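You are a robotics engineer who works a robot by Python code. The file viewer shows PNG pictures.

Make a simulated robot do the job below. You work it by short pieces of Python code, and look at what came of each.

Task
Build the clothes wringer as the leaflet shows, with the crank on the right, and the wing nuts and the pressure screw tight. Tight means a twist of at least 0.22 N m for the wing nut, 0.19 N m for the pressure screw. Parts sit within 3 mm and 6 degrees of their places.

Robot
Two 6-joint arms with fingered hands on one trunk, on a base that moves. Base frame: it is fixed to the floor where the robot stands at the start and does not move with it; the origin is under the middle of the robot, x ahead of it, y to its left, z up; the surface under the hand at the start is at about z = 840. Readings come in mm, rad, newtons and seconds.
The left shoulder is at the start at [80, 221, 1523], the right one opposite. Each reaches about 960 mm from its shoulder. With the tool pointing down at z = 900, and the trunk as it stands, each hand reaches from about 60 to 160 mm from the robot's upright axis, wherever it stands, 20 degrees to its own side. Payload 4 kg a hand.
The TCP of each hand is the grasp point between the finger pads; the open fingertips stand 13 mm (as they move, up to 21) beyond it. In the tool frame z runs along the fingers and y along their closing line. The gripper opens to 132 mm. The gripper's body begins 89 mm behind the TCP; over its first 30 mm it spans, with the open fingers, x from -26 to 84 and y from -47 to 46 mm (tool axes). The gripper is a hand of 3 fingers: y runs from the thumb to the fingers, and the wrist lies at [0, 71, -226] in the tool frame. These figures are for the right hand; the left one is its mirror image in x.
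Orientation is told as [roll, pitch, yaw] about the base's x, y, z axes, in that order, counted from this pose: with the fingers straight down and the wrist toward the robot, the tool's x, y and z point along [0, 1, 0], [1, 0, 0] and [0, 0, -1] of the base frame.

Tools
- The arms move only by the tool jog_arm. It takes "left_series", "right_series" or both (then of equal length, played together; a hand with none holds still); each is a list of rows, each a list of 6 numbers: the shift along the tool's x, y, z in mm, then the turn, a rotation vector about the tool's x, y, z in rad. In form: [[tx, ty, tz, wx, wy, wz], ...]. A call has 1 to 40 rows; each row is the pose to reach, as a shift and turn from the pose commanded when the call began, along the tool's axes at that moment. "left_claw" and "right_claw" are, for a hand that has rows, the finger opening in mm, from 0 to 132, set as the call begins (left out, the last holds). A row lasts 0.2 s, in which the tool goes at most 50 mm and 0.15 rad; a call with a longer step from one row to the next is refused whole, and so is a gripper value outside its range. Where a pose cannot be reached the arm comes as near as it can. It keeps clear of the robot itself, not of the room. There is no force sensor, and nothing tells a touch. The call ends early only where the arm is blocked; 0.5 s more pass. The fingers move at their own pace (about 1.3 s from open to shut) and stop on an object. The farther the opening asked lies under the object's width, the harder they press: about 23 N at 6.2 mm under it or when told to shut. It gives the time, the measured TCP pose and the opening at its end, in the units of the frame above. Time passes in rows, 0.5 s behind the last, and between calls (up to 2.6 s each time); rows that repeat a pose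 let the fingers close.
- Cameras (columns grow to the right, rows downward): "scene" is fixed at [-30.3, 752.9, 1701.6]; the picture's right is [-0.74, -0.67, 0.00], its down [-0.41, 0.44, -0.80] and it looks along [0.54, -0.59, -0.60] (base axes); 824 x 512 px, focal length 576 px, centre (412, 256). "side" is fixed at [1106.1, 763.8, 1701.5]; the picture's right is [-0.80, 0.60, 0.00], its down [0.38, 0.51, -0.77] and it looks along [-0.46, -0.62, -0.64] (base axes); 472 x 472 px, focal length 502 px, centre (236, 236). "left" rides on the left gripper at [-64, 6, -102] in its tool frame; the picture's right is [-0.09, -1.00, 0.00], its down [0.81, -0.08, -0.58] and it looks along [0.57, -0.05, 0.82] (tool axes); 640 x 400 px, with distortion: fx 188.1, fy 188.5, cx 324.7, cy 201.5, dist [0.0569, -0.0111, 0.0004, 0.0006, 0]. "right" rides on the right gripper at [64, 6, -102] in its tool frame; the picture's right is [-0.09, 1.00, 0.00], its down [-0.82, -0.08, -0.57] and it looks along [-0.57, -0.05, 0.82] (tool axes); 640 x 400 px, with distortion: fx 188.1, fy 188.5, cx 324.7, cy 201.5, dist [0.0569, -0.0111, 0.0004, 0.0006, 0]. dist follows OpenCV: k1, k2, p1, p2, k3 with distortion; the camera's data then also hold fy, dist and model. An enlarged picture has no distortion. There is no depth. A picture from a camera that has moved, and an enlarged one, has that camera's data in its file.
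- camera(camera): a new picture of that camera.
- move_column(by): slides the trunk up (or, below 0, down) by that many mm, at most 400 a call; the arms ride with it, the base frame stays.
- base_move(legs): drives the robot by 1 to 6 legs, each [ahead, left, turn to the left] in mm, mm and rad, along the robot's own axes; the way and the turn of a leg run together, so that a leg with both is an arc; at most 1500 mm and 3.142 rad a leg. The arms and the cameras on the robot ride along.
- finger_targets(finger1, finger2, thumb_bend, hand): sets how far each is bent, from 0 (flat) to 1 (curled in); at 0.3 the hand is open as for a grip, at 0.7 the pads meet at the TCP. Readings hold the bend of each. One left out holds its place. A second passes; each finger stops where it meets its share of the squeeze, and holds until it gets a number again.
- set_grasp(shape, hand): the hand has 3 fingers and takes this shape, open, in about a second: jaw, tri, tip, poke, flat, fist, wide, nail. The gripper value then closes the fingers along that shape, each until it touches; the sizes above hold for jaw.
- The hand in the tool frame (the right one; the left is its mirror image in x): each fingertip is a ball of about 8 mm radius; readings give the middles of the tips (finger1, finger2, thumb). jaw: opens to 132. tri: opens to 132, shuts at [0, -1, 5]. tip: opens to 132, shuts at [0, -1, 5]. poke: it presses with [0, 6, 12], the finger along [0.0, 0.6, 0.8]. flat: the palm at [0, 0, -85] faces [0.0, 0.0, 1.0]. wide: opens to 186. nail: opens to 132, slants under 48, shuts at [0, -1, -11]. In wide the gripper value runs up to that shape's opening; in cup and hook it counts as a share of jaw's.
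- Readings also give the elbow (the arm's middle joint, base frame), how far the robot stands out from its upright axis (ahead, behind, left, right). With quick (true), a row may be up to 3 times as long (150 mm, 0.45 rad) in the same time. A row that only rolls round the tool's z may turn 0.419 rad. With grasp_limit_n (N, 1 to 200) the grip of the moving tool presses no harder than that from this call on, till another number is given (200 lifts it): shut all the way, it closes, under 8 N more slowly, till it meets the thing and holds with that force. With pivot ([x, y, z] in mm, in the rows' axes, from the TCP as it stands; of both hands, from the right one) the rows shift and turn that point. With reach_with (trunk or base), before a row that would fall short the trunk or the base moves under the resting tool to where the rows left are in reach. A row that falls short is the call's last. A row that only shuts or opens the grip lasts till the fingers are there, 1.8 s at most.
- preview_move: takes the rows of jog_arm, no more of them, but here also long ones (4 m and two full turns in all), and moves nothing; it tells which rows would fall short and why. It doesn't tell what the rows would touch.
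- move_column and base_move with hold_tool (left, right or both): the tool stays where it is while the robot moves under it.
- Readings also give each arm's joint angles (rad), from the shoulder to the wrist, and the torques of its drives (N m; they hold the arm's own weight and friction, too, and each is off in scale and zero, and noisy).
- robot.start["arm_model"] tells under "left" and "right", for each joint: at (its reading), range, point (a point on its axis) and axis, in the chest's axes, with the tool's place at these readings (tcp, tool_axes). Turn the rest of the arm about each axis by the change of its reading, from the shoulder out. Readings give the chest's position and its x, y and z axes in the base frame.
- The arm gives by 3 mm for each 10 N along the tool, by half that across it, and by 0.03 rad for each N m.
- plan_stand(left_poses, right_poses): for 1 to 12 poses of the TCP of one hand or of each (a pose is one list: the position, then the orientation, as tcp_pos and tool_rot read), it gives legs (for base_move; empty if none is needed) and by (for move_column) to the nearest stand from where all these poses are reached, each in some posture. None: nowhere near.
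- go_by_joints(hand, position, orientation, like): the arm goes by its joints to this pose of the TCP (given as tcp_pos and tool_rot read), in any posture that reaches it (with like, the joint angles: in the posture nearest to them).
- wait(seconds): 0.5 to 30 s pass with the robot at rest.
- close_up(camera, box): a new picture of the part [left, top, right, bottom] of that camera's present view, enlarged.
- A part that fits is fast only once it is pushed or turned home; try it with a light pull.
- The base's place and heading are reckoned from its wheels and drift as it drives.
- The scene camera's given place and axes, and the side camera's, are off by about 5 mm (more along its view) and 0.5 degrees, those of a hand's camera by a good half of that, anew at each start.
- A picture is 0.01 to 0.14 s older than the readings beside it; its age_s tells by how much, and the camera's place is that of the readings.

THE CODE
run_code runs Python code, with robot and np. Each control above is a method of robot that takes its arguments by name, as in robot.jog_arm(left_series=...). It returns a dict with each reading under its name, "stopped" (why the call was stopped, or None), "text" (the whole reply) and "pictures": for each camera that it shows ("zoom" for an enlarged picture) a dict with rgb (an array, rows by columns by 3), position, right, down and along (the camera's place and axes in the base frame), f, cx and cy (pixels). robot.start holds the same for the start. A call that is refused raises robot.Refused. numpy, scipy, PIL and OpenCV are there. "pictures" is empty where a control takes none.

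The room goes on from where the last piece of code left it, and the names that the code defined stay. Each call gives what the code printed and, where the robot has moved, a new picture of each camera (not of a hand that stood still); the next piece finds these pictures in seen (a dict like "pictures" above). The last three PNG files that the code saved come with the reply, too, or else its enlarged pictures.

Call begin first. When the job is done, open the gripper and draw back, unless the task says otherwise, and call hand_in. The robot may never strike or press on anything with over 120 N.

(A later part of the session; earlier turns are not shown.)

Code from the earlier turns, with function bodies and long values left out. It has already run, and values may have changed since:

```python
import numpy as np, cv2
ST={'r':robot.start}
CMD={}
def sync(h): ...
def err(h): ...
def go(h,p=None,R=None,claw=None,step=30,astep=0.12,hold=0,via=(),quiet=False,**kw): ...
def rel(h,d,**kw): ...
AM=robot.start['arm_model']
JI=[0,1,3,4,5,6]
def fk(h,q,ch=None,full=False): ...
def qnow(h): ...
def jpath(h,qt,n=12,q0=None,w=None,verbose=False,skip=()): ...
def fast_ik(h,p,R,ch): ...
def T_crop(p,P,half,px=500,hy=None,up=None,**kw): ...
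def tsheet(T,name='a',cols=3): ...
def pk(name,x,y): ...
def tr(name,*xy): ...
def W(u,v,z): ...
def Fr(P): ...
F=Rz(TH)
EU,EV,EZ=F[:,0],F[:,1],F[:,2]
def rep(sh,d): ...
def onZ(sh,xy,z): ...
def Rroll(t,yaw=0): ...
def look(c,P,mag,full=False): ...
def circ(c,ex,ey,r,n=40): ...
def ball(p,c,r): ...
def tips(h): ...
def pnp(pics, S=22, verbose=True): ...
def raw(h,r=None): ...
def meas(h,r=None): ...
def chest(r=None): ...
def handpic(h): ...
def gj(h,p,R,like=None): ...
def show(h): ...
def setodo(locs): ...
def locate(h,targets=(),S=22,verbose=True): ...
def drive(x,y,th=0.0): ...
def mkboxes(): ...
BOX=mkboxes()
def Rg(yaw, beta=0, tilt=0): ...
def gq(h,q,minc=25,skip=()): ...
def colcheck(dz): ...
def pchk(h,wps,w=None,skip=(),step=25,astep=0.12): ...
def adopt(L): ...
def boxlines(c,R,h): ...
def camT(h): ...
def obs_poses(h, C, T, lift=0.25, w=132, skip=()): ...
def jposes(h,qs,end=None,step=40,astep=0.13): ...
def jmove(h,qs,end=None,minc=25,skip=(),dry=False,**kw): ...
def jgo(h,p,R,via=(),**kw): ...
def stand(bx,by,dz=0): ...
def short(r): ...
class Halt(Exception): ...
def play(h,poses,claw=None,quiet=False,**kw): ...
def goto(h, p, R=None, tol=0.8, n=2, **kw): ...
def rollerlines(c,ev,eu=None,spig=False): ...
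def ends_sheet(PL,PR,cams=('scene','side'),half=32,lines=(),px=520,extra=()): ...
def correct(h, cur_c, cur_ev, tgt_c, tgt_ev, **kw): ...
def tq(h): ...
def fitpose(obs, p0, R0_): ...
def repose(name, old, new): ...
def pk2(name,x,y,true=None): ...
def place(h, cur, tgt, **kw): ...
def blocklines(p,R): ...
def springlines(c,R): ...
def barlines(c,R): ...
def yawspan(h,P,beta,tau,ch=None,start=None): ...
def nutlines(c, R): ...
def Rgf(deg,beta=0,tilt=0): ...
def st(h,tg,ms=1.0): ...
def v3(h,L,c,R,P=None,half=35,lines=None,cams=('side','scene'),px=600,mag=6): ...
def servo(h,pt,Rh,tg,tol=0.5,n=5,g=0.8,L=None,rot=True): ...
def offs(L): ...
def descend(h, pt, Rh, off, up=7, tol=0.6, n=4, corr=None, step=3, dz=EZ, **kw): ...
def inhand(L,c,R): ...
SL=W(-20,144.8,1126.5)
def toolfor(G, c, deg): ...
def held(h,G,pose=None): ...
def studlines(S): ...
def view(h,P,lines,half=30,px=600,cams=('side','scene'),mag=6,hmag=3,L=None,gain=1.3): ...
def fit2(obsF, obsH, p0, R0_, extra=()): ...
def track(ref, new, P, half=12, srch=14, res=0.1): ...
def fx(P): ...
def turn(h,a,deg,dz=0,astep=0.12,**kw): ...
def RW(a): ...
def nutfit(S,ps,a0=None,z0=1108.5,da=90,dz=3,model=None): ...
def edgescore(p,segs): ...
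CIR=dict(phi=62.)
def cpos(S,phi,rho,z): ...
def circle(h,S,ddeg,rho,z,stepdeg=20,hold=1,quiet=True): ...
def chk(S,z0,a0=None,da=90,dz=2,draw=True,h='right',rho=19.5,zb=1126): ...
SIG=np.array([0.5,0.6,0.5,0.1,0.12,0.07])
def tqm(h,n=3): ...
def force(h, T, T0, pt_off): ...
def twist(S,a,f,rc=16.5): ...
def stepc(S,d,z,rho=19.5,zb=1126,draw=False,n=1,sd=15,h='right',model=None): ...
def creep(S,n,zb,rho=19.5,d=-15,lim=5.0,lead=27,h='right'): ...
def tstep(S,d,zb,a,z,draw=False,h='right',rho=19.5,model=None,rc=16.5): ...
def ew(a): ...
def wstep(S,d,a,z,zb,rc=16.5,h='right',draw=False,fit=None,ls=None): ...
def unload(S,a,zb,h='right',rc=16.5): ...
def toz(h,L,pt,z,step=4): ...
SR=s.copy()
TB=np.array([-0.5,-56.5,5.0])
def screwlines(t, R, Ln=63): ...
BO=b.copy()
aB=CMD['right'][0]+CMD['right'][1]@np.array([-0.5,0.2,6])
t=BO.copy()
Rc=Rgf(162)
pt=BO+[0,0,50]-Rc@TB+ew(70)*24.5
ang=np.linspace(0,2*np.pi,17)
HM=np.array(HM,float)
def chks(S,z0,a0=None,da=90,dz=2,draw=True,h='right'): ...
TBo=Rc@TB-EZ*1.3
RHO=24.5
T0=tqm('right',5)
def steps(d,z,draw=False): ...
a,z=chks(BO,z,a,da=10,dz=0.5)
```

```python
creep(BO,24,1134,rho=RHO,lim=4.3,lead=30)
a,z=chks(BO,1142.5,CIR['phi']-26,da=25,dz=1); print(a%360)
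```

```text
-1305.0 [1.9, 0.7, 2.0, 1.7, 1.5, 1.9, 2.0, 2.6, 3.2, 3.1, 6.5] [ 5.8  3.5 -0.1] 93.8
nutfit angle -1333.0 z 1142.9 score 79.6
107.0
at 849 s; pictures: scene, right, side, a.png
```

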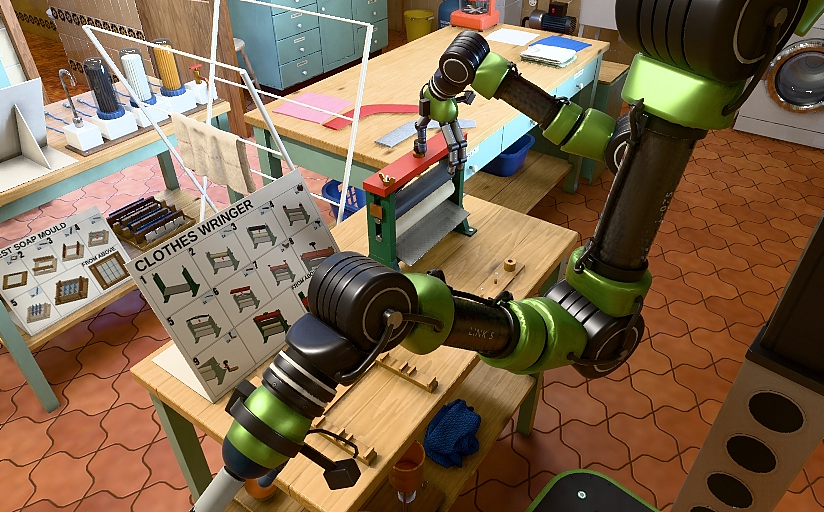

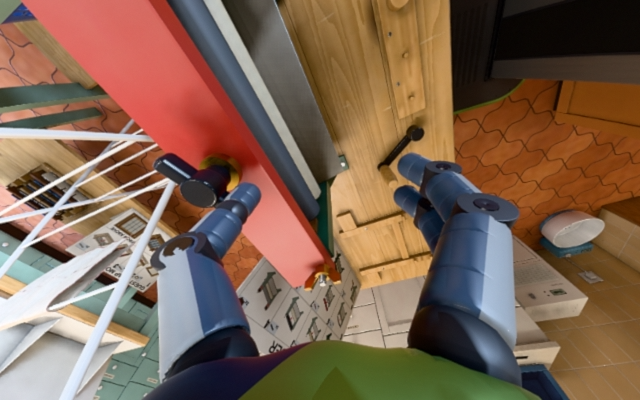

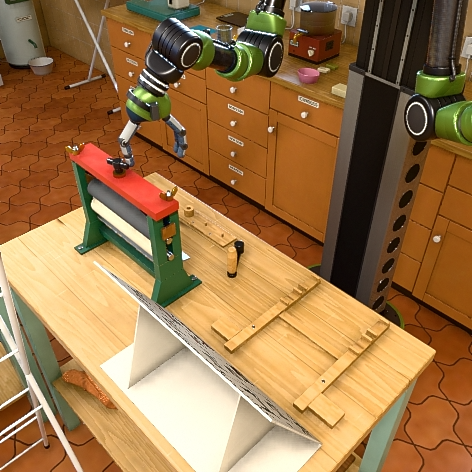

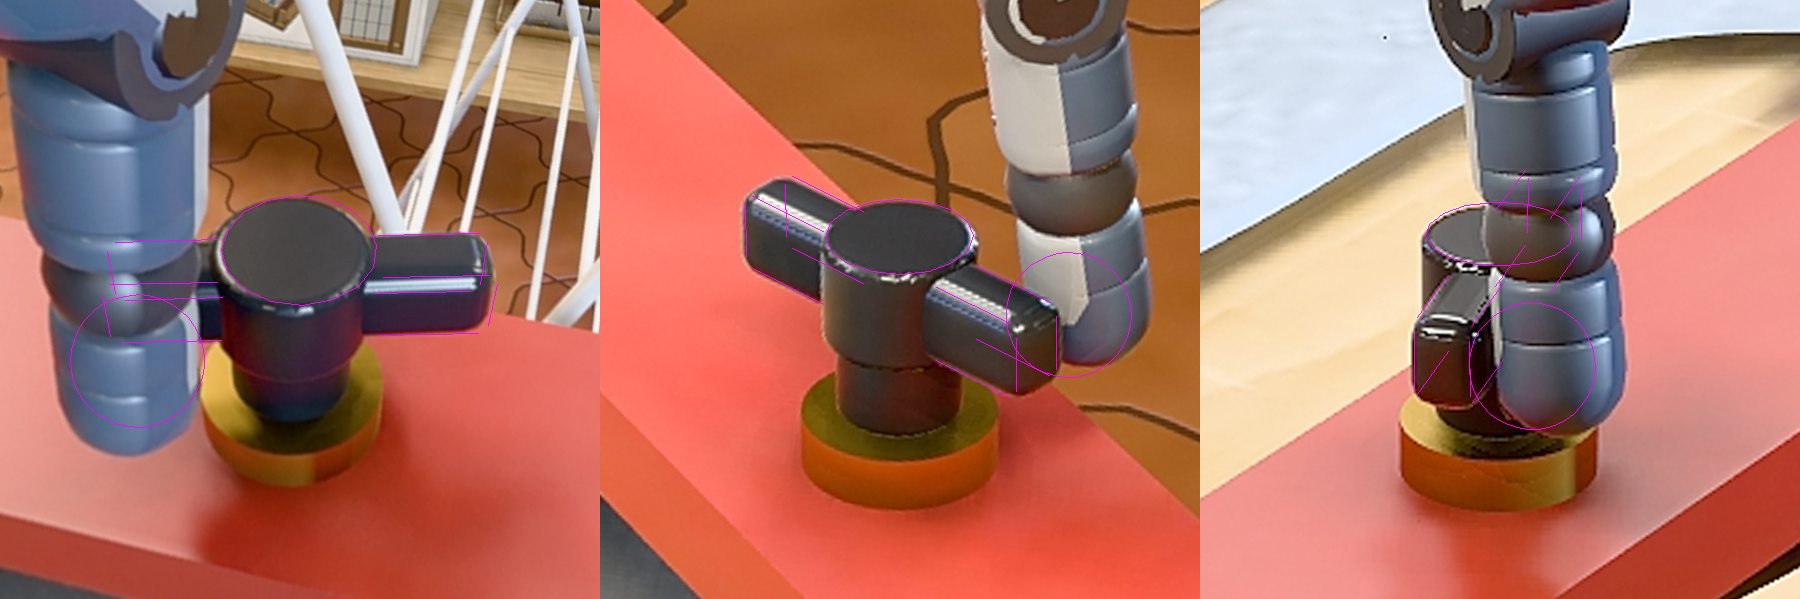

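```python
circle('right',BO,30,RHO,1134,stepdeg=10); go('right',cpos(BO,CIR['phi'],RHO,1160),step=8,quiet=True)
a,z=chks(BO,1142.7,107,da=20,dz=0.5,draw=False); a+=180
CIR['phi']=a+50; go('right',cpos(BO,CIR['phi'],RHO,1160),step=10,quiet=True); go('right',cpos(BO,CIR['phi'],RHO,1134),step=6,hold=1)
T0=tqm('right',5); print(T0.round(2))
circle('right',BO,-20,RHO,1134,stepdeg=6)
for i in range(12):
    a,z,fn=wstep(BO,-7,a,z,1134,rc=21,draw=True,fit=chks)
    if fn>11: break
```

```text
nutfit angle 106.0 z 1142.85 score 87.1
right uvz [ -32.7    7.8 1139.1] rot [ 0.008 -0.002  2.828] w 95.4 err [-1.4  1.1 -1.2] [-0.007  0.004  0.   ] q [-0.32  0.48  1.5  -0.32 -1.36 -2.68] t 854.7
[ 0.04 17.37  8.    0.06  0.32  0.13]
nutfit angle 286.1 z 1142.9 score 73.2
  angle 286.1 give 0.9 F [-4.7 -2.3 -0.1] Fn,twist [5.157 0.108] Fr 0.9 res [ 0.3 -0.3  0.4  0.2  0.1 -0.1] thumb [0.4, -57.1, 4.1]
nutfit angle 283.7 z 1142.8 score 74.2
  angle 283.70000000000005 give 2.7 F [-9.1 -1.6 -0.4] Fn,twist [9.173 0.193] Fr -0.6 res [ 0.1 -0.3  0.3 -0.   0.   0.4] thumb [0.5, -56.7, 4.3]
nutfit angle 280.3 z 1142.65 score 73.0
  angle 280.30000000000007 give 4.0 F [-11.9  -1.3  -0.5] Fn,twist [11.965  0.251] Fr -0.9 res [-0.1 -0.6  0.5 -0.1  0.1  0.4] thumb [0.5, -56.7, 4.3]
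at 865 s; pictures: scene, right, side, a.png
```

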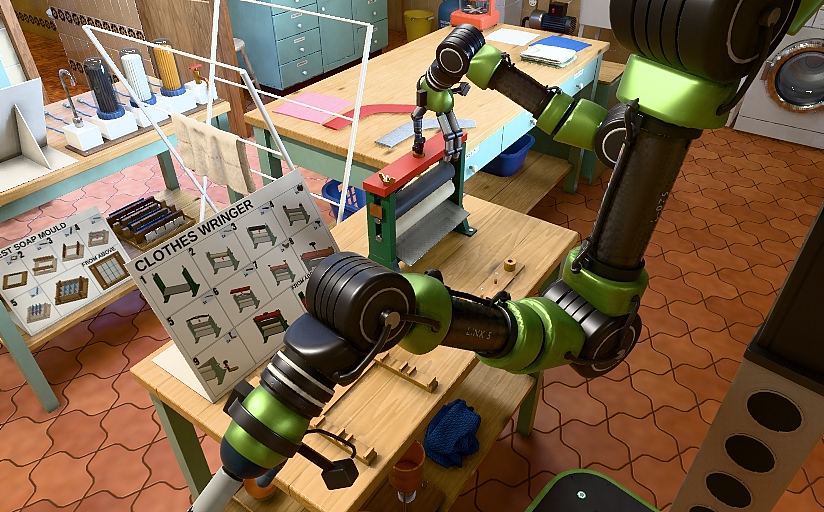

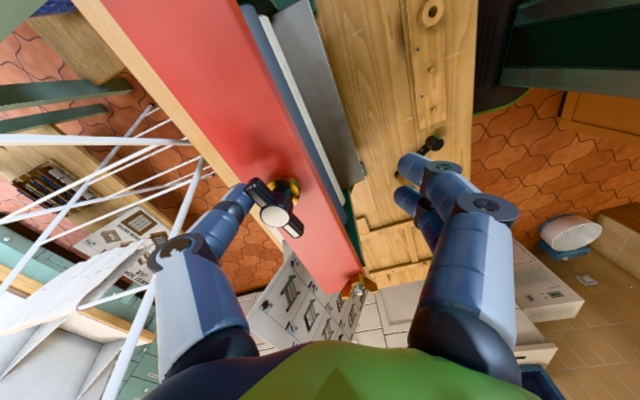

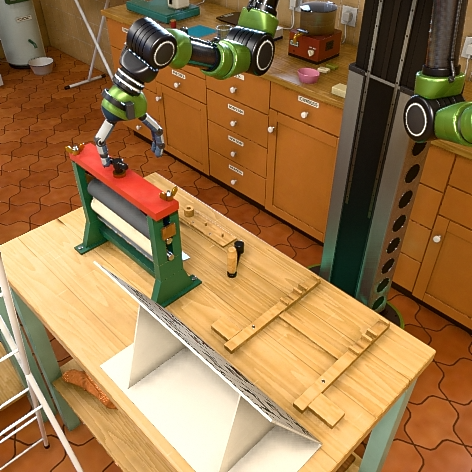

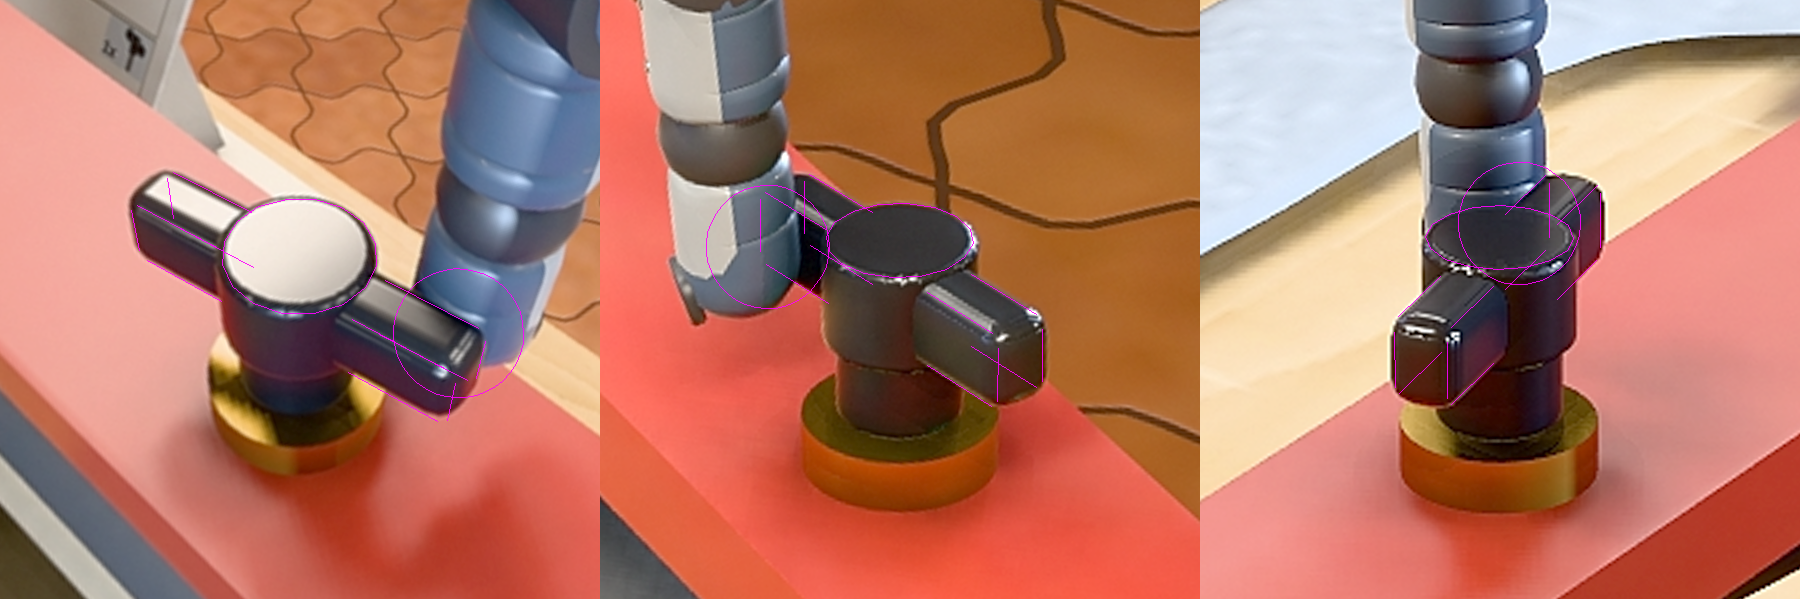

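```python
b,e=tr('a',(736,255),(1484,215)); print(Fr(b),e,'radial',(b-BO)@ew(a),'normal',(b-BO)@ew(a+90))
for i in range(3):
    a,z,fn=wstep(BO,-6,a,z,1134,rc=21,draw=False,fit=chks)
    if fn>14.3: break
q=BO+21*ew(a)+18*ew(a+90); q[2]=1134; go('right',q-TBo,step=3,hold=1); print(tq('right')); rel('right',[0,0,40],step=10,quiet=True)
aS,zS=chks(BO,1142.7,a,da=20,dz=0.5)
P,Q,pts,axs=fk('right',qnow('right'),full=True); print('joint 6 axis in tool',(Q.T@axs[5]).round(3),'point',(Q.T@(pts[5]-P)).round(1))
```

```text
[  15.944  -19.439 1134.492] [0.2, 0.2] radial 21.636890628222847 normal 12.092419060157459
nutfit angle 277.1 z 1142.65 score 73.3
  angle 277.1000000000001 give 5.0 F [-13.6  -0.4  -0.7] Fn,twist [13.573  0.285] Fr -1.3 res [ 0.3 -0.9  0.9  0.1  0.2 -0. ] thumb [0.5, -56.7, 4.3]
nutfit angle 274.4 z 1142.35 score 70.5
  angle 274.4000000000001 give 6.2 F [-16.1  -1.    0.8] Fn,twist [16.159  0.339] Fr -0.2 res [-0.3 -0.4  0.3 -0.3  0.   0.7] thumb [0.5, -56.7, 4.3]
right uvz [ -33.6   -0.5 1140.4] rot [ 0.003 -0.003  2.83 ] w 92.4 err [0.6 2.3 0.1] [-0.002  0.004  0.002] q [-0.3   0.47  1.52 -0.3  -1.36 -2.7 ] t 870.8
[-0.2  16.21  7.39  0.05 -0.02  0.19]
nutfit angle 274.4 z 1142.7 score 88.1
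joint 6 axis in tool [-0.    -0.643  0.766] point [   0.1   25.7 -172.1]
at 872 s; pictures: scene, right, side, a.png
```

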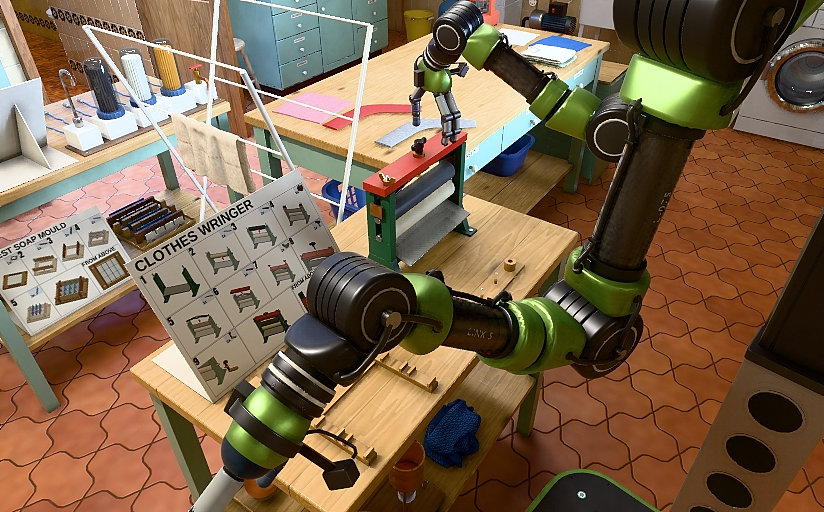

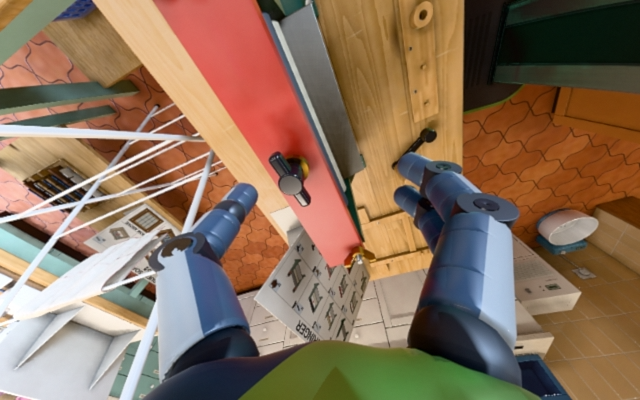

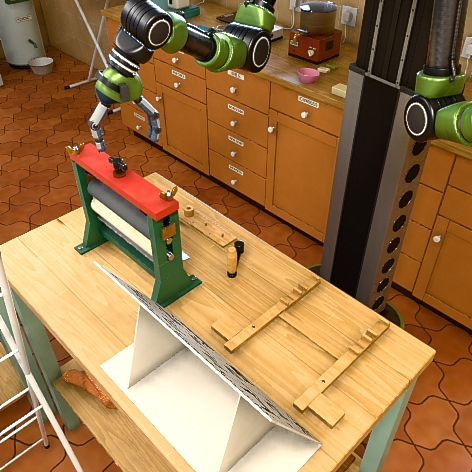

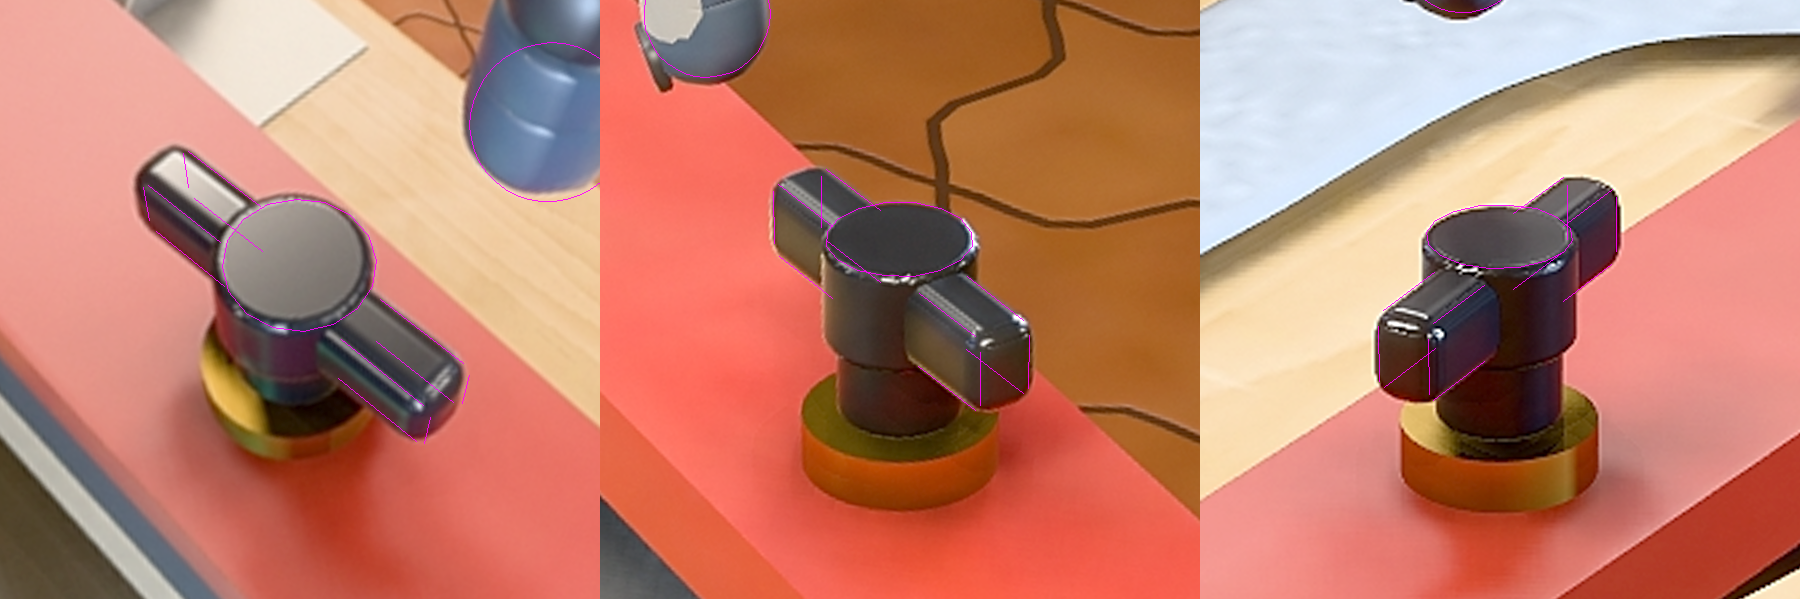

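```python
print([AM['right']['range'][j] for j in JI])
BOX['screw']=(W(0,0,1128),F,np.array([12,28,15.]))
ch=chest()
for nm,P,ys in (('SL',SL+[0,0,5],(245,230)),('SR',SR+[0,0,5],(227,212)),('crank',W(-222.5,140.7,860),(304,124))):
    for y in ys: print(nm,y,[q.round(2) for q in fast_ik('right',P,Rgf(y),ch)])
for nm,R in (('cam below',np.stack([-EZ,-EU,EV],1)),('cam above',np.stack([EZ,EU,EV],1))):
    for dy in (0,-150,-300,-450):
        for dz in (0,-200):
            c2=(ch[0]+[0,dy,dz],ch[1]); print(nm,dy,dz,[q.round(2) for q in fast_ik('right',W(0,-185,968),R,c2)])
```

```text
[[-1.8675, 1.8675], [-1.15192, 2.16421], [0.03491, 2.56563], [-2.86234, 2.86234], [-2.00713, 2.00713], [-3.00197, 3.00197]]
SL 245 [array([-0.39,  0.65,  1.18,  0.53, -1.38,  2.28])]
SL 230 [array([-0.41,  0.61,  1.25,  0.39, -1.28,  2.54])]
SR 227 [array([ 0.07,  0.7 ,  1.09,  0.59, -1.42,  2.13])]
SR 212 [array([ 0.06,  0.66,  1.17,  0.47, -1.31,  2.39])]
crank 304 [array([-0.46,  0.34,  0.87,  0.67, -1.47,  1.14])]
crank 124 [array([-0.77,  0.28,  0.96, -0.72, -1.35, -1.33])]
cam below 0 0 []
cam below 0 -200 []
cam below -150 0 []
cam below -150 -200 []
cam below -300 0 []
cam below -300 -200 []
cam below -450 0 []
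cam below -450 -200 []
cam above 0 0 []
cam above 0 -200 []
cam above -150 0 []
cam above -150 -200 []
cam above -300 0 []
cam above -300 -200 []
cam above -450 0 []
cam above -450 -200 []
at 872 s; pictures: none, as the robot has not moved
```

```python
sync('right'); print(qnow('right'))
qa=np.array([0.45,0.25,2.0,-0.3,-1.3,-2.6]); qb=np.array([0.6,0.3,1.9,0,-0.6,0]); qc=np.array([0.45,0.3,2.0,0.3,-1.4,2.5])
pchk('right',[(CMD['right'][0]+[0,0,60],CMD['right'][1])])
q1=fast_ik('right',CMD['right'][0]+[0,0,60],CMD['right'][1],chest())[0]; print(q1)
for x,y in ((q1,qa),(qa,qb),(qb,qc)): print(jpath('right',y,q0=x,verbose=True,n=6))
```

```text
[-0.304  0.506  1.581 -0.302 -1.456 -2.726]
pchk right ik 0.0 margin 0.24 clear (43, 'finger', 'screw') q [-0.3   0.59  1.62 -0.3  -1.58 -2.76]
[-0.303  0.594  1.622 -0.3   -1.582 -2.765]
[ 726. -125. 1240.] [ 0.   -0.    2.96] (83, 'finger', 'screw')
[ 735. -199. 1232.] [-0.03  0.04  2.82] (94, 'finger', 'nutR')
[ 733. -273. 1226.] [-0.07  0.09  2.69] (88, 'finger', 'nutR')
[ 721. -344. 1221.] [-0.11  0.14  2.55] (117, 'finger', 'bar')
[ 700. -413. 1219.] [-0.15  0.18  2.41] (143, 'finger', 'bar')
[ 669. -477. 1218.] [-0.19  0.23  2.27] (192, 'finger', 'bar')
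[ 631. -535. 1219.] [-0.23  0.27  2.13] (248, 'finger', 'bar')
(88, 'finger', 'nutR')
[ 631. -535. 1219.] [-0.23  0.27  2.13] (248, 'finger', 'bar')
[ 682. -530. 1250.] [-0.67  0.19  1.83] (231, 'finger', 'nutR')
[ 721. -533. 1299.] [-1.07 -0.01  1.64] (247, 'finger', 'nutR')
[ 741. -548. 1359.] [-1.44 -0.29  1.57] (303, 'finger', 'nutR')
[ 740. -573. 1419.] [-1.85 -0.59  1.66] (321, 'cam', 'nutR')
[ 720. -607. 1469.] [-2.42 -0.82  1.99] (347, 'cam', 'nutR')
[ 688. -646. 1501.] [ 3.14 -0.84  2.54] (366, 'upper', 'other upper')
(231, 'finger', 'nutR')
[ 688. -646. 1501.] [ 3.14 -0.84  2.54] (366, 'upper', 'other upper')
[ 685. -664. 1471.] [ 2.43 -0.83  3.12] (365, 'upper', 'other upper')
[ 684. -669. 1424.] [ 1.86 -0.63 -2.77] (365, 'upper', 'other upper')
[ 683. -656. 1368.] [ 1.45 -0.35 -2.61] (347, 'palm', 'nutR')
[ 678. -621. 1312.] [ 1.08 -0.08 -2.61] (323, 'palm', 'nutR')
[ 667. -567. 1266.] [ 0.71  0.12 -2.73] (293, 'finger', 'nutR')
[ 651. -501. 1236.] [ 0.3   0.2  -2.95] (236, 'finger', 'nutR')
(236, 'finger', 'nutR')
at 872 s; pictures: none, as the robot has not moved
```

```python
rel('right',[0,0,60],step=15,claw=15)
print(jmove('right',[qa,qb,qc])); show('right'); print(ST['r']['right_fingertips'])
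```

```text
right uvz [ -32.8   -0.  1239. ] rot [ 0.003 -0.005  2.83 ] w 18.5 err [-0.   0.5 -1. ] [-0.002  0.001  0.002] q [-0.3   0.58  1.65 -0.3  -1.59 -2.77] t 873.4
jmove clear (82, 'finger', 'screw')
right uvz [-156.4 -363.8 1234.8] rot [ 0.303  0.21  -3.077] w 14.3 err [-0.3 -0.4 -0.8] [-0.003 -0.007 -0.001] q [ 0.46  0.29  2.02  0.3  -1.4   2.5 ] t 889.4
True
right uvz [-156.4 -363.8 1234.8] rot [ 0.303  0.21  -3.077] w 14.3 err [-0.3 -0.4 -0.8] [-0.003 -0.007 -0.001] q [ 0.46  0.29  2.02  0.3  -1.4   2.5 ] t 889.4
[[11.9, 15.4, 4.7], [-12.0, 15.5, 6.2], [0.0, -15.8, 4.4]]
at 889 s; pictures: scene, right, side
```

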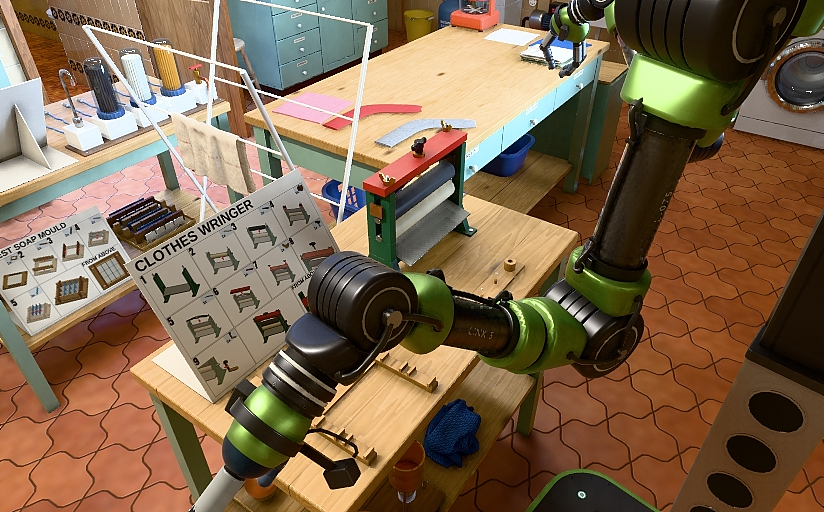

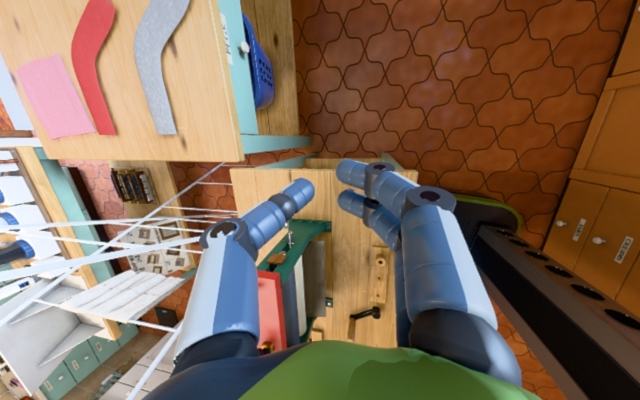

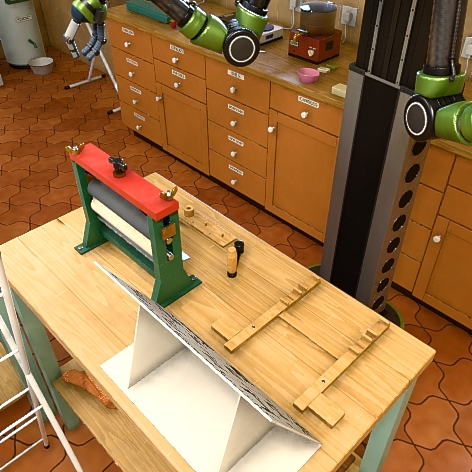

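```python
MT=np.array([-6.0,-0.6,5.8]); BT=[np.array([-0.3,-19.3,5.5]),np.array([-12.,18.1,6]),np.array([11.8,18.1,6])]
def mpose(S,psi,z):
    R=Rgf(psi); c=S.copy(); c[2]=z; return c-R@MT,R
def cview(S,a,z,zc,cor=np.zeros(3)):
    c=S.copy(); c[2]=z; P=S.copy(); P[2]=zc; ps=[look('right',P,2.5)]+fx(P); p,R=CMD['right']
    tsheet([T_crop(q,P,42,px=600,lines=nutlines(c,RW(a))+[ball(q,p-cor+R@b,r_) for b,r_ in zip(BT,(8.7,7.7,7.7))],gain=1.3) for q in ps],'a',3); return ps
wps=[(W(-60,-230,1215),Rgf(210)),mpose(SR,222,1175),mpose(SR,222,1145)]
ok,cl=pchk('right',wps,w=20,skip=('nutR','studR'))
if ok:
    go('right',*wps[1],via=wps[:1],claw=20,step=25,hold=1); go('right',*wps[2],step=8,hold=1); print(ST['r']['right_fingertips'])
    ps=cview(SR,159.2,1105.2,1132)
```

```text
pchk right ik 0.0 margin 0.36 clear (31, 'finger', 'bar') q [ 0.07  0.71  1.13  0.55 -1.41  2.23]
right uvz [  22.2 -149.3 1179.7] rot [ 0.001 -0.004 -2.405] w 19.5 err [-1.1  0.4 -1.1] [-0.003  0.002  0.003] q [ 0.08  0.71  1.23  0.55 -1.49  2.27] t 893.4
right uvz [  22.8 -150.3 1150.6] rot [ 0.001 -0.004 -2.405] w 19.5 err [-0.5 -0.6 -0.2] [-0.003  0.002  0.003] q [ 0.08  0.69  1.17  0.56 -1.43  2.23] t 894.9
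[[12.7, 17.9, 4.8], [-12.1, 17.5, 5.7], [0.4, -18.9, 4.5]]
at 895 s; pictures: scene, right, side, a.png
```

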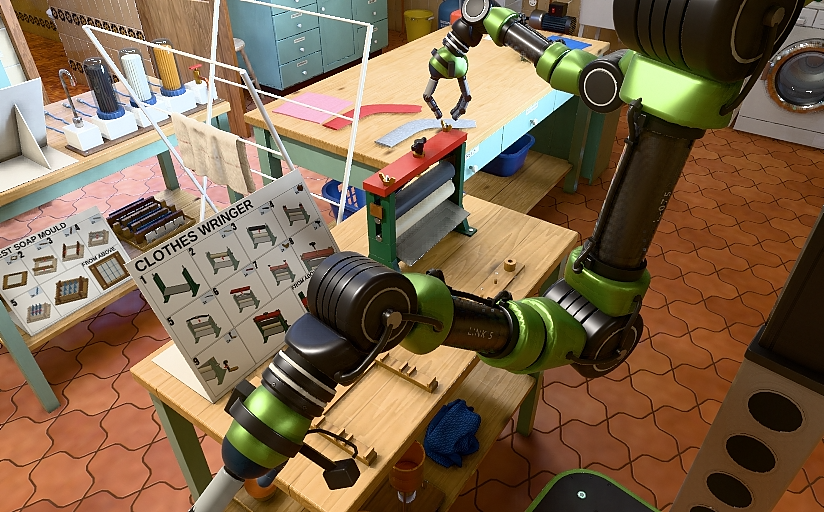

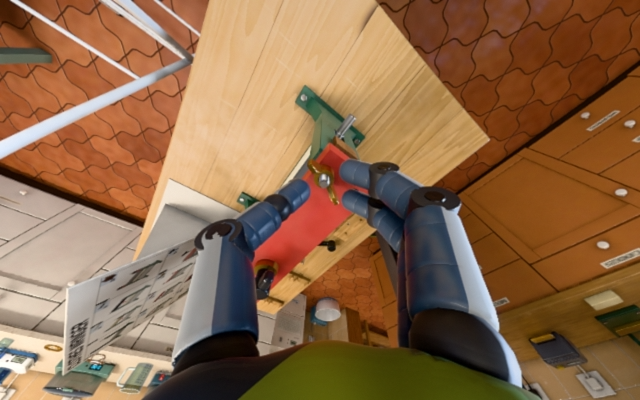

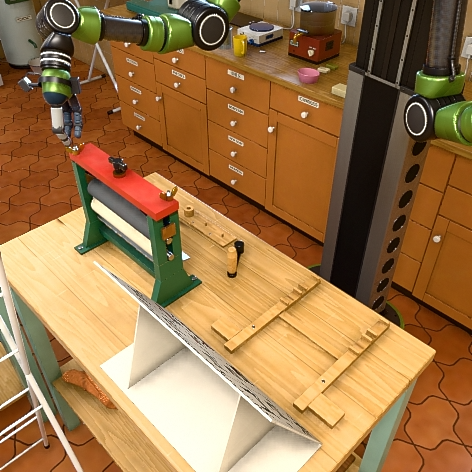

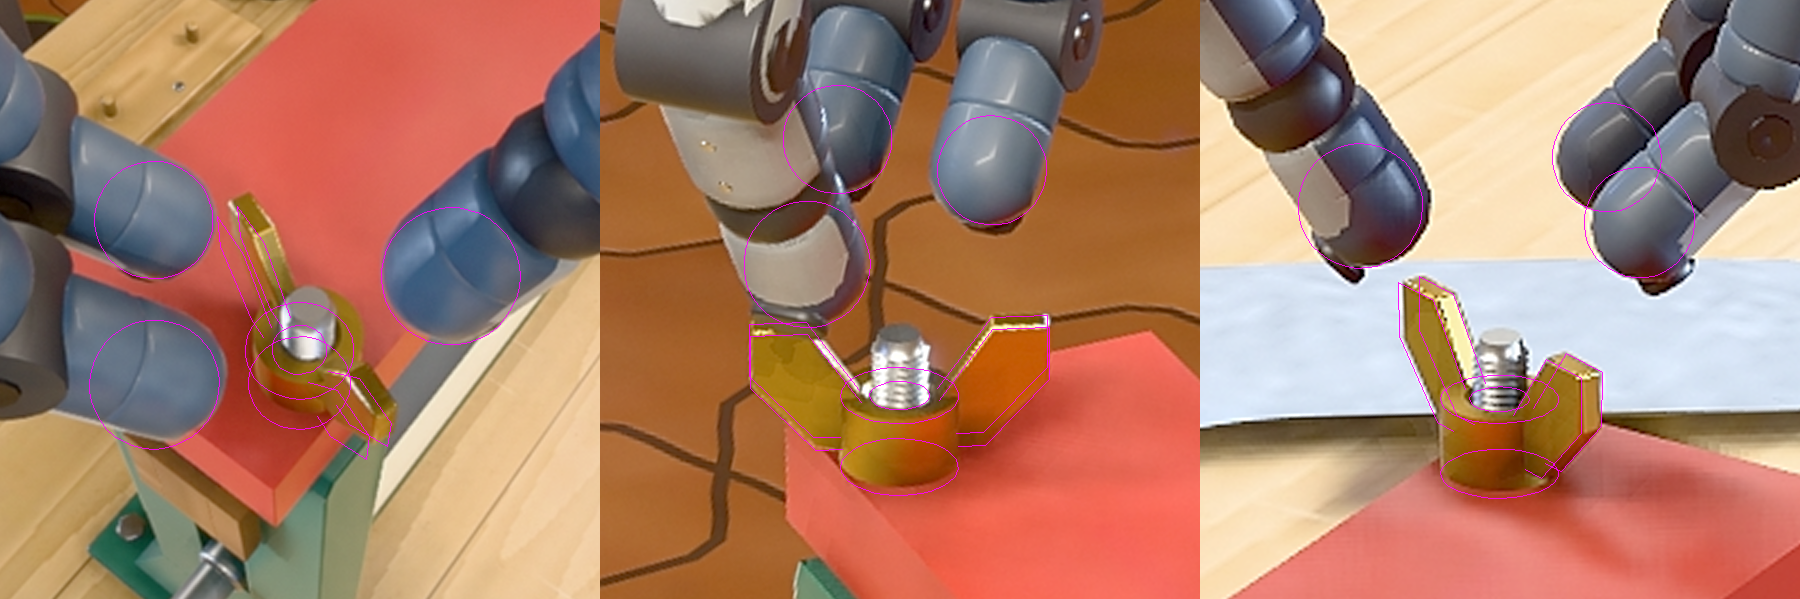

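```python
def wrench(h,dT,pt):
    P,Q,pts,axs=fk(h,qnow(h),full=True); J=np.c_[np.cross(axs,P+pt-pts)/1000,-axs@EZ]
    A=J/SIG[:,None]; x,*_=np.linalg.lstsq(A,dT/SIG,rcond=None); return x,np.sqrt(np.linalg.inv(A.T@A)[3,3]),(dT-J@x)/SIG
def baseline(S,psis,z):
    B=[]
    for ps_ in psis: go('right',*mpose(S,ps_,z),hold=1,quiet=True); B.append(tqm('right',5))
    return np.polyfit(np.array(psis,float),np.array(B),2)
def couple(S,psi,z,a,zn,BL,dT0,n=6,shift=np.zeros(3)):
    p,R=mpose(S,psi,z); go('right',p+shift,R,astep=0.03,hold=2,quiet=True); dT=tqm('right',n)-(BL[0]*psi**2+BL[1]*psi+BL[2])
    x,sd,res=wrench('right',dT-dT0,R@MT); a,_=chk(S,zn,a,da=8,dz=0.25,draw=False)
    print(' psi',psi,'F',(F.T@x[:3]).round(1),'twist',x[3].round(3),'+-',(sd/np.sqrt(n)).round(3),'res',res.round(1),'rot err',(F.T@err('right')[1]).round(3),ST['r']['right_fingertips']); return a,x,dT
BL=baseline(SR,[220,216,212,208,204,200,196,192],1145)
go('right',*mpose(SR,224,1145),quiet=True); go('right',*mpose(SR,224,1123.3),step=5,hold=1)
a=159.2; D=[]
for psi in (220,217,214): a,x,dT=couple(SR,psi,1123.3,a,1105.2,BL,0); D.append(dT)
ps=cview(SR,a,1105.2,1120)
```

```text
right uvz [  23.5 -151.5 1127. ] rot [ 0.003 -0.005 -2.369] w 19.5 err [ 0.  -1.9 -2.1] [-0.006  0.001  0.005] q [ 0.08  0.69  1.11  0.57 -1.4   2.17] t 920.9
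nutfit angle 158.7 z 1105.2 score 71.5
 psi 220 F [-0.2  0.1 -0.4] twist -0.009 +- 0.034 res [ 0.2 -0.3  0.4  0.1  0.  -0. ] rot err [-0.004 -0.002  0.006] [[12.7, 17.9, 4.8], [-12.1, 17.5, 5.7], [0.4, -18.9, 4.5]]
nutfit angle 159.2 z 1105.7 score 73.6
 psi 217 F [-0.2  0.  -0.1] twist -0.002 +- 0.034 res [ 0.3 -0.2  0.1  0.2  0.  -0. ] rot err [-0.006  0.     0.007] [[12.7, 17.9, 4.8], [-12.1, 17.5, 5.7], [0.4, -18.9, 4.5]]
nutfit angle 158.7 z 1105.75 score 75.1
 psi 214 F [-0.2  0.1 -0.2] twist -0.015 +- 0.034 res [-0.1 -0.2  0.3 -0.1  0.  -0. ] rot err [-0.    -0.001  0.   ] [[12.7, 17.9, 4.8], [-12.1, 17.5, 5.7], [0.4, -18.9, 4.5]]
at 932 s; pictures: scene, right, side, a.png
```

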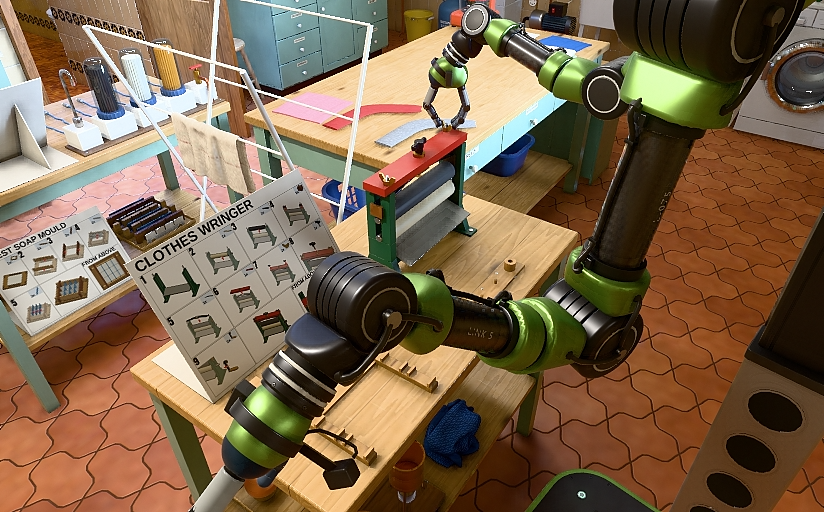

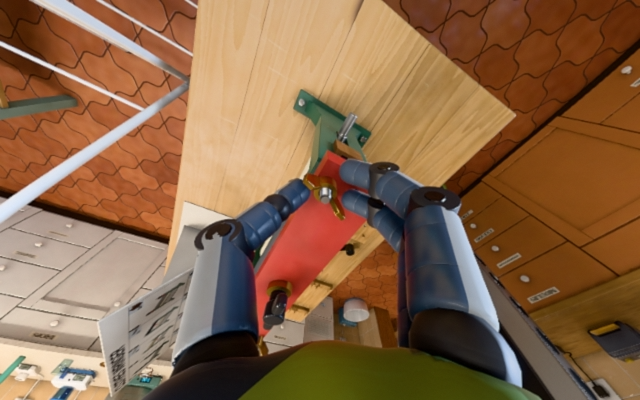

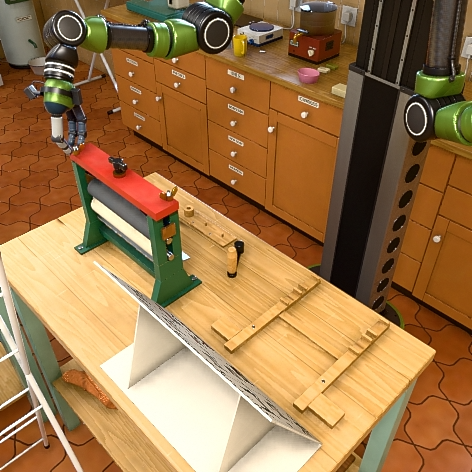

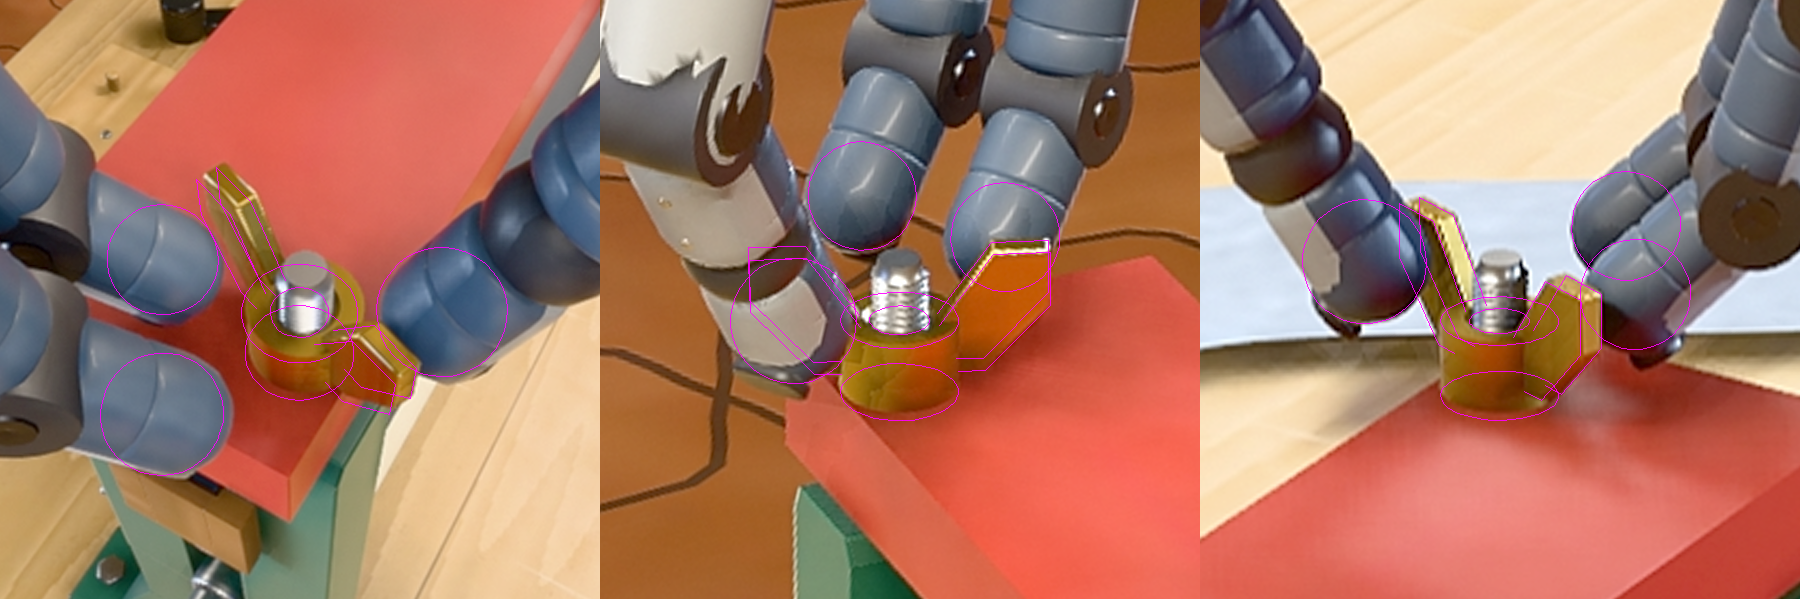

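```python
dT0=np.mean(D,0); psi=214
for i in range(11):
    psi-=2.5; a,x,dT=couple(SR,psi,1123.3,a,1105.2,BL,dT0)
    if x[3]>0.29 or np.linalg.norm(x[:3])>8: break
ps=cview(SR,a,1105.2,1120)
```

```text
nutfit angle 158.7 z 1105.8 score 73.6
 psi 211.5 F [-0.3 -0.7  0.5] twist 0.023 +- 0.034 res [-0.1  0.4 -0.5 -0.1 -0.1  0. ] rot err [-0.003 -0.001 -0.   ] [[12.7, 17.9, 4.8], [-12.1, 17.5, 5.7], [0.1, -18.3, 4.0]]
nutfit angle 157.2 z 1105.9 score 74.2
 psi 209.0 F [-0.3 -1.8  0.3] twist 0.018 +- 0.034 res [-0.1  0.1 -0.1 -0.1 -0.   0. ] rot err [-0.002  0.006  0.003] [[12.7, 17.9, 4.8], [-12.1, 17.5, 5.7], [0.1, -18.3, 4.0]]
nutfit angle 159.2 z 1105.55 score 76.3
 psi 206.5 F [-0.4 -1.7  0.9] twist 0.061 +- 0.035 res [-0.4  0.2 -0.1 -0.2 -0.   0. ] rot err [0.    0.    0.003] [[12.7, 17.9, 4.8], [-12.1, 17.5, 5.7], [0.1, -18.3, 4.0]]
nutfit angle 157.2 z 1105.5 score 77.4
 psi 204.0 F [-0.6 -2.8  1.1] twist 0.01 +- 0.035 res [-0.1  0.2 -0.2 -0.1 -0.   0. ] rot err [0.    0.004 0.005] [[12.7, 17.9, 4.8], [-12.0, 18.4, 6.5], [0.2, -18.8, 3.5]]
nutfit angle 157.7 z 1105.45 score 78.3
 psi 201.5 F [-0.9 -4.1  0.2] twist 0.092 +- 0.035 res [-0.3  0.2 -0.1 -0.2 -0.   0. ] rot err [-0.001  0.004  0.011] [[12.7, 17.9, 4.8], [-11.3, 18.5, 5.4], [-0.2, -19.4, 4.1]]
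nutfit angle 157.2 z 1105.25 score 78.0
 psi 199.0 F [-1.2 -4.7 -0.5] twist 0.201 +- 0.035 res [ 0.4  0.2 -0.3  0.2 -0.  -0. ] rot err [-0.004  0.001  0.013] [[12.7, 17.9, 4.8], [-12.2, 18.0, 4.8], [-0.3, -19.1, 3.4]]
nutfit angle 156.2 z 1105.25 score 78.1
 psi 196.5 F [-1.3 -5.9 -0.2] twist 0.32 +- 0.035 res [ 0.4  0.1 -0.3  0.2 -0.  -0. ] rot err [0.    0.003 0.014] [[12.7, 17.9, 4.8], [-12.1, 17.8, 4.1], [-0.2, -18.8, 3.7]]
at 957 s; pictures: scene, right, side, a.png
```

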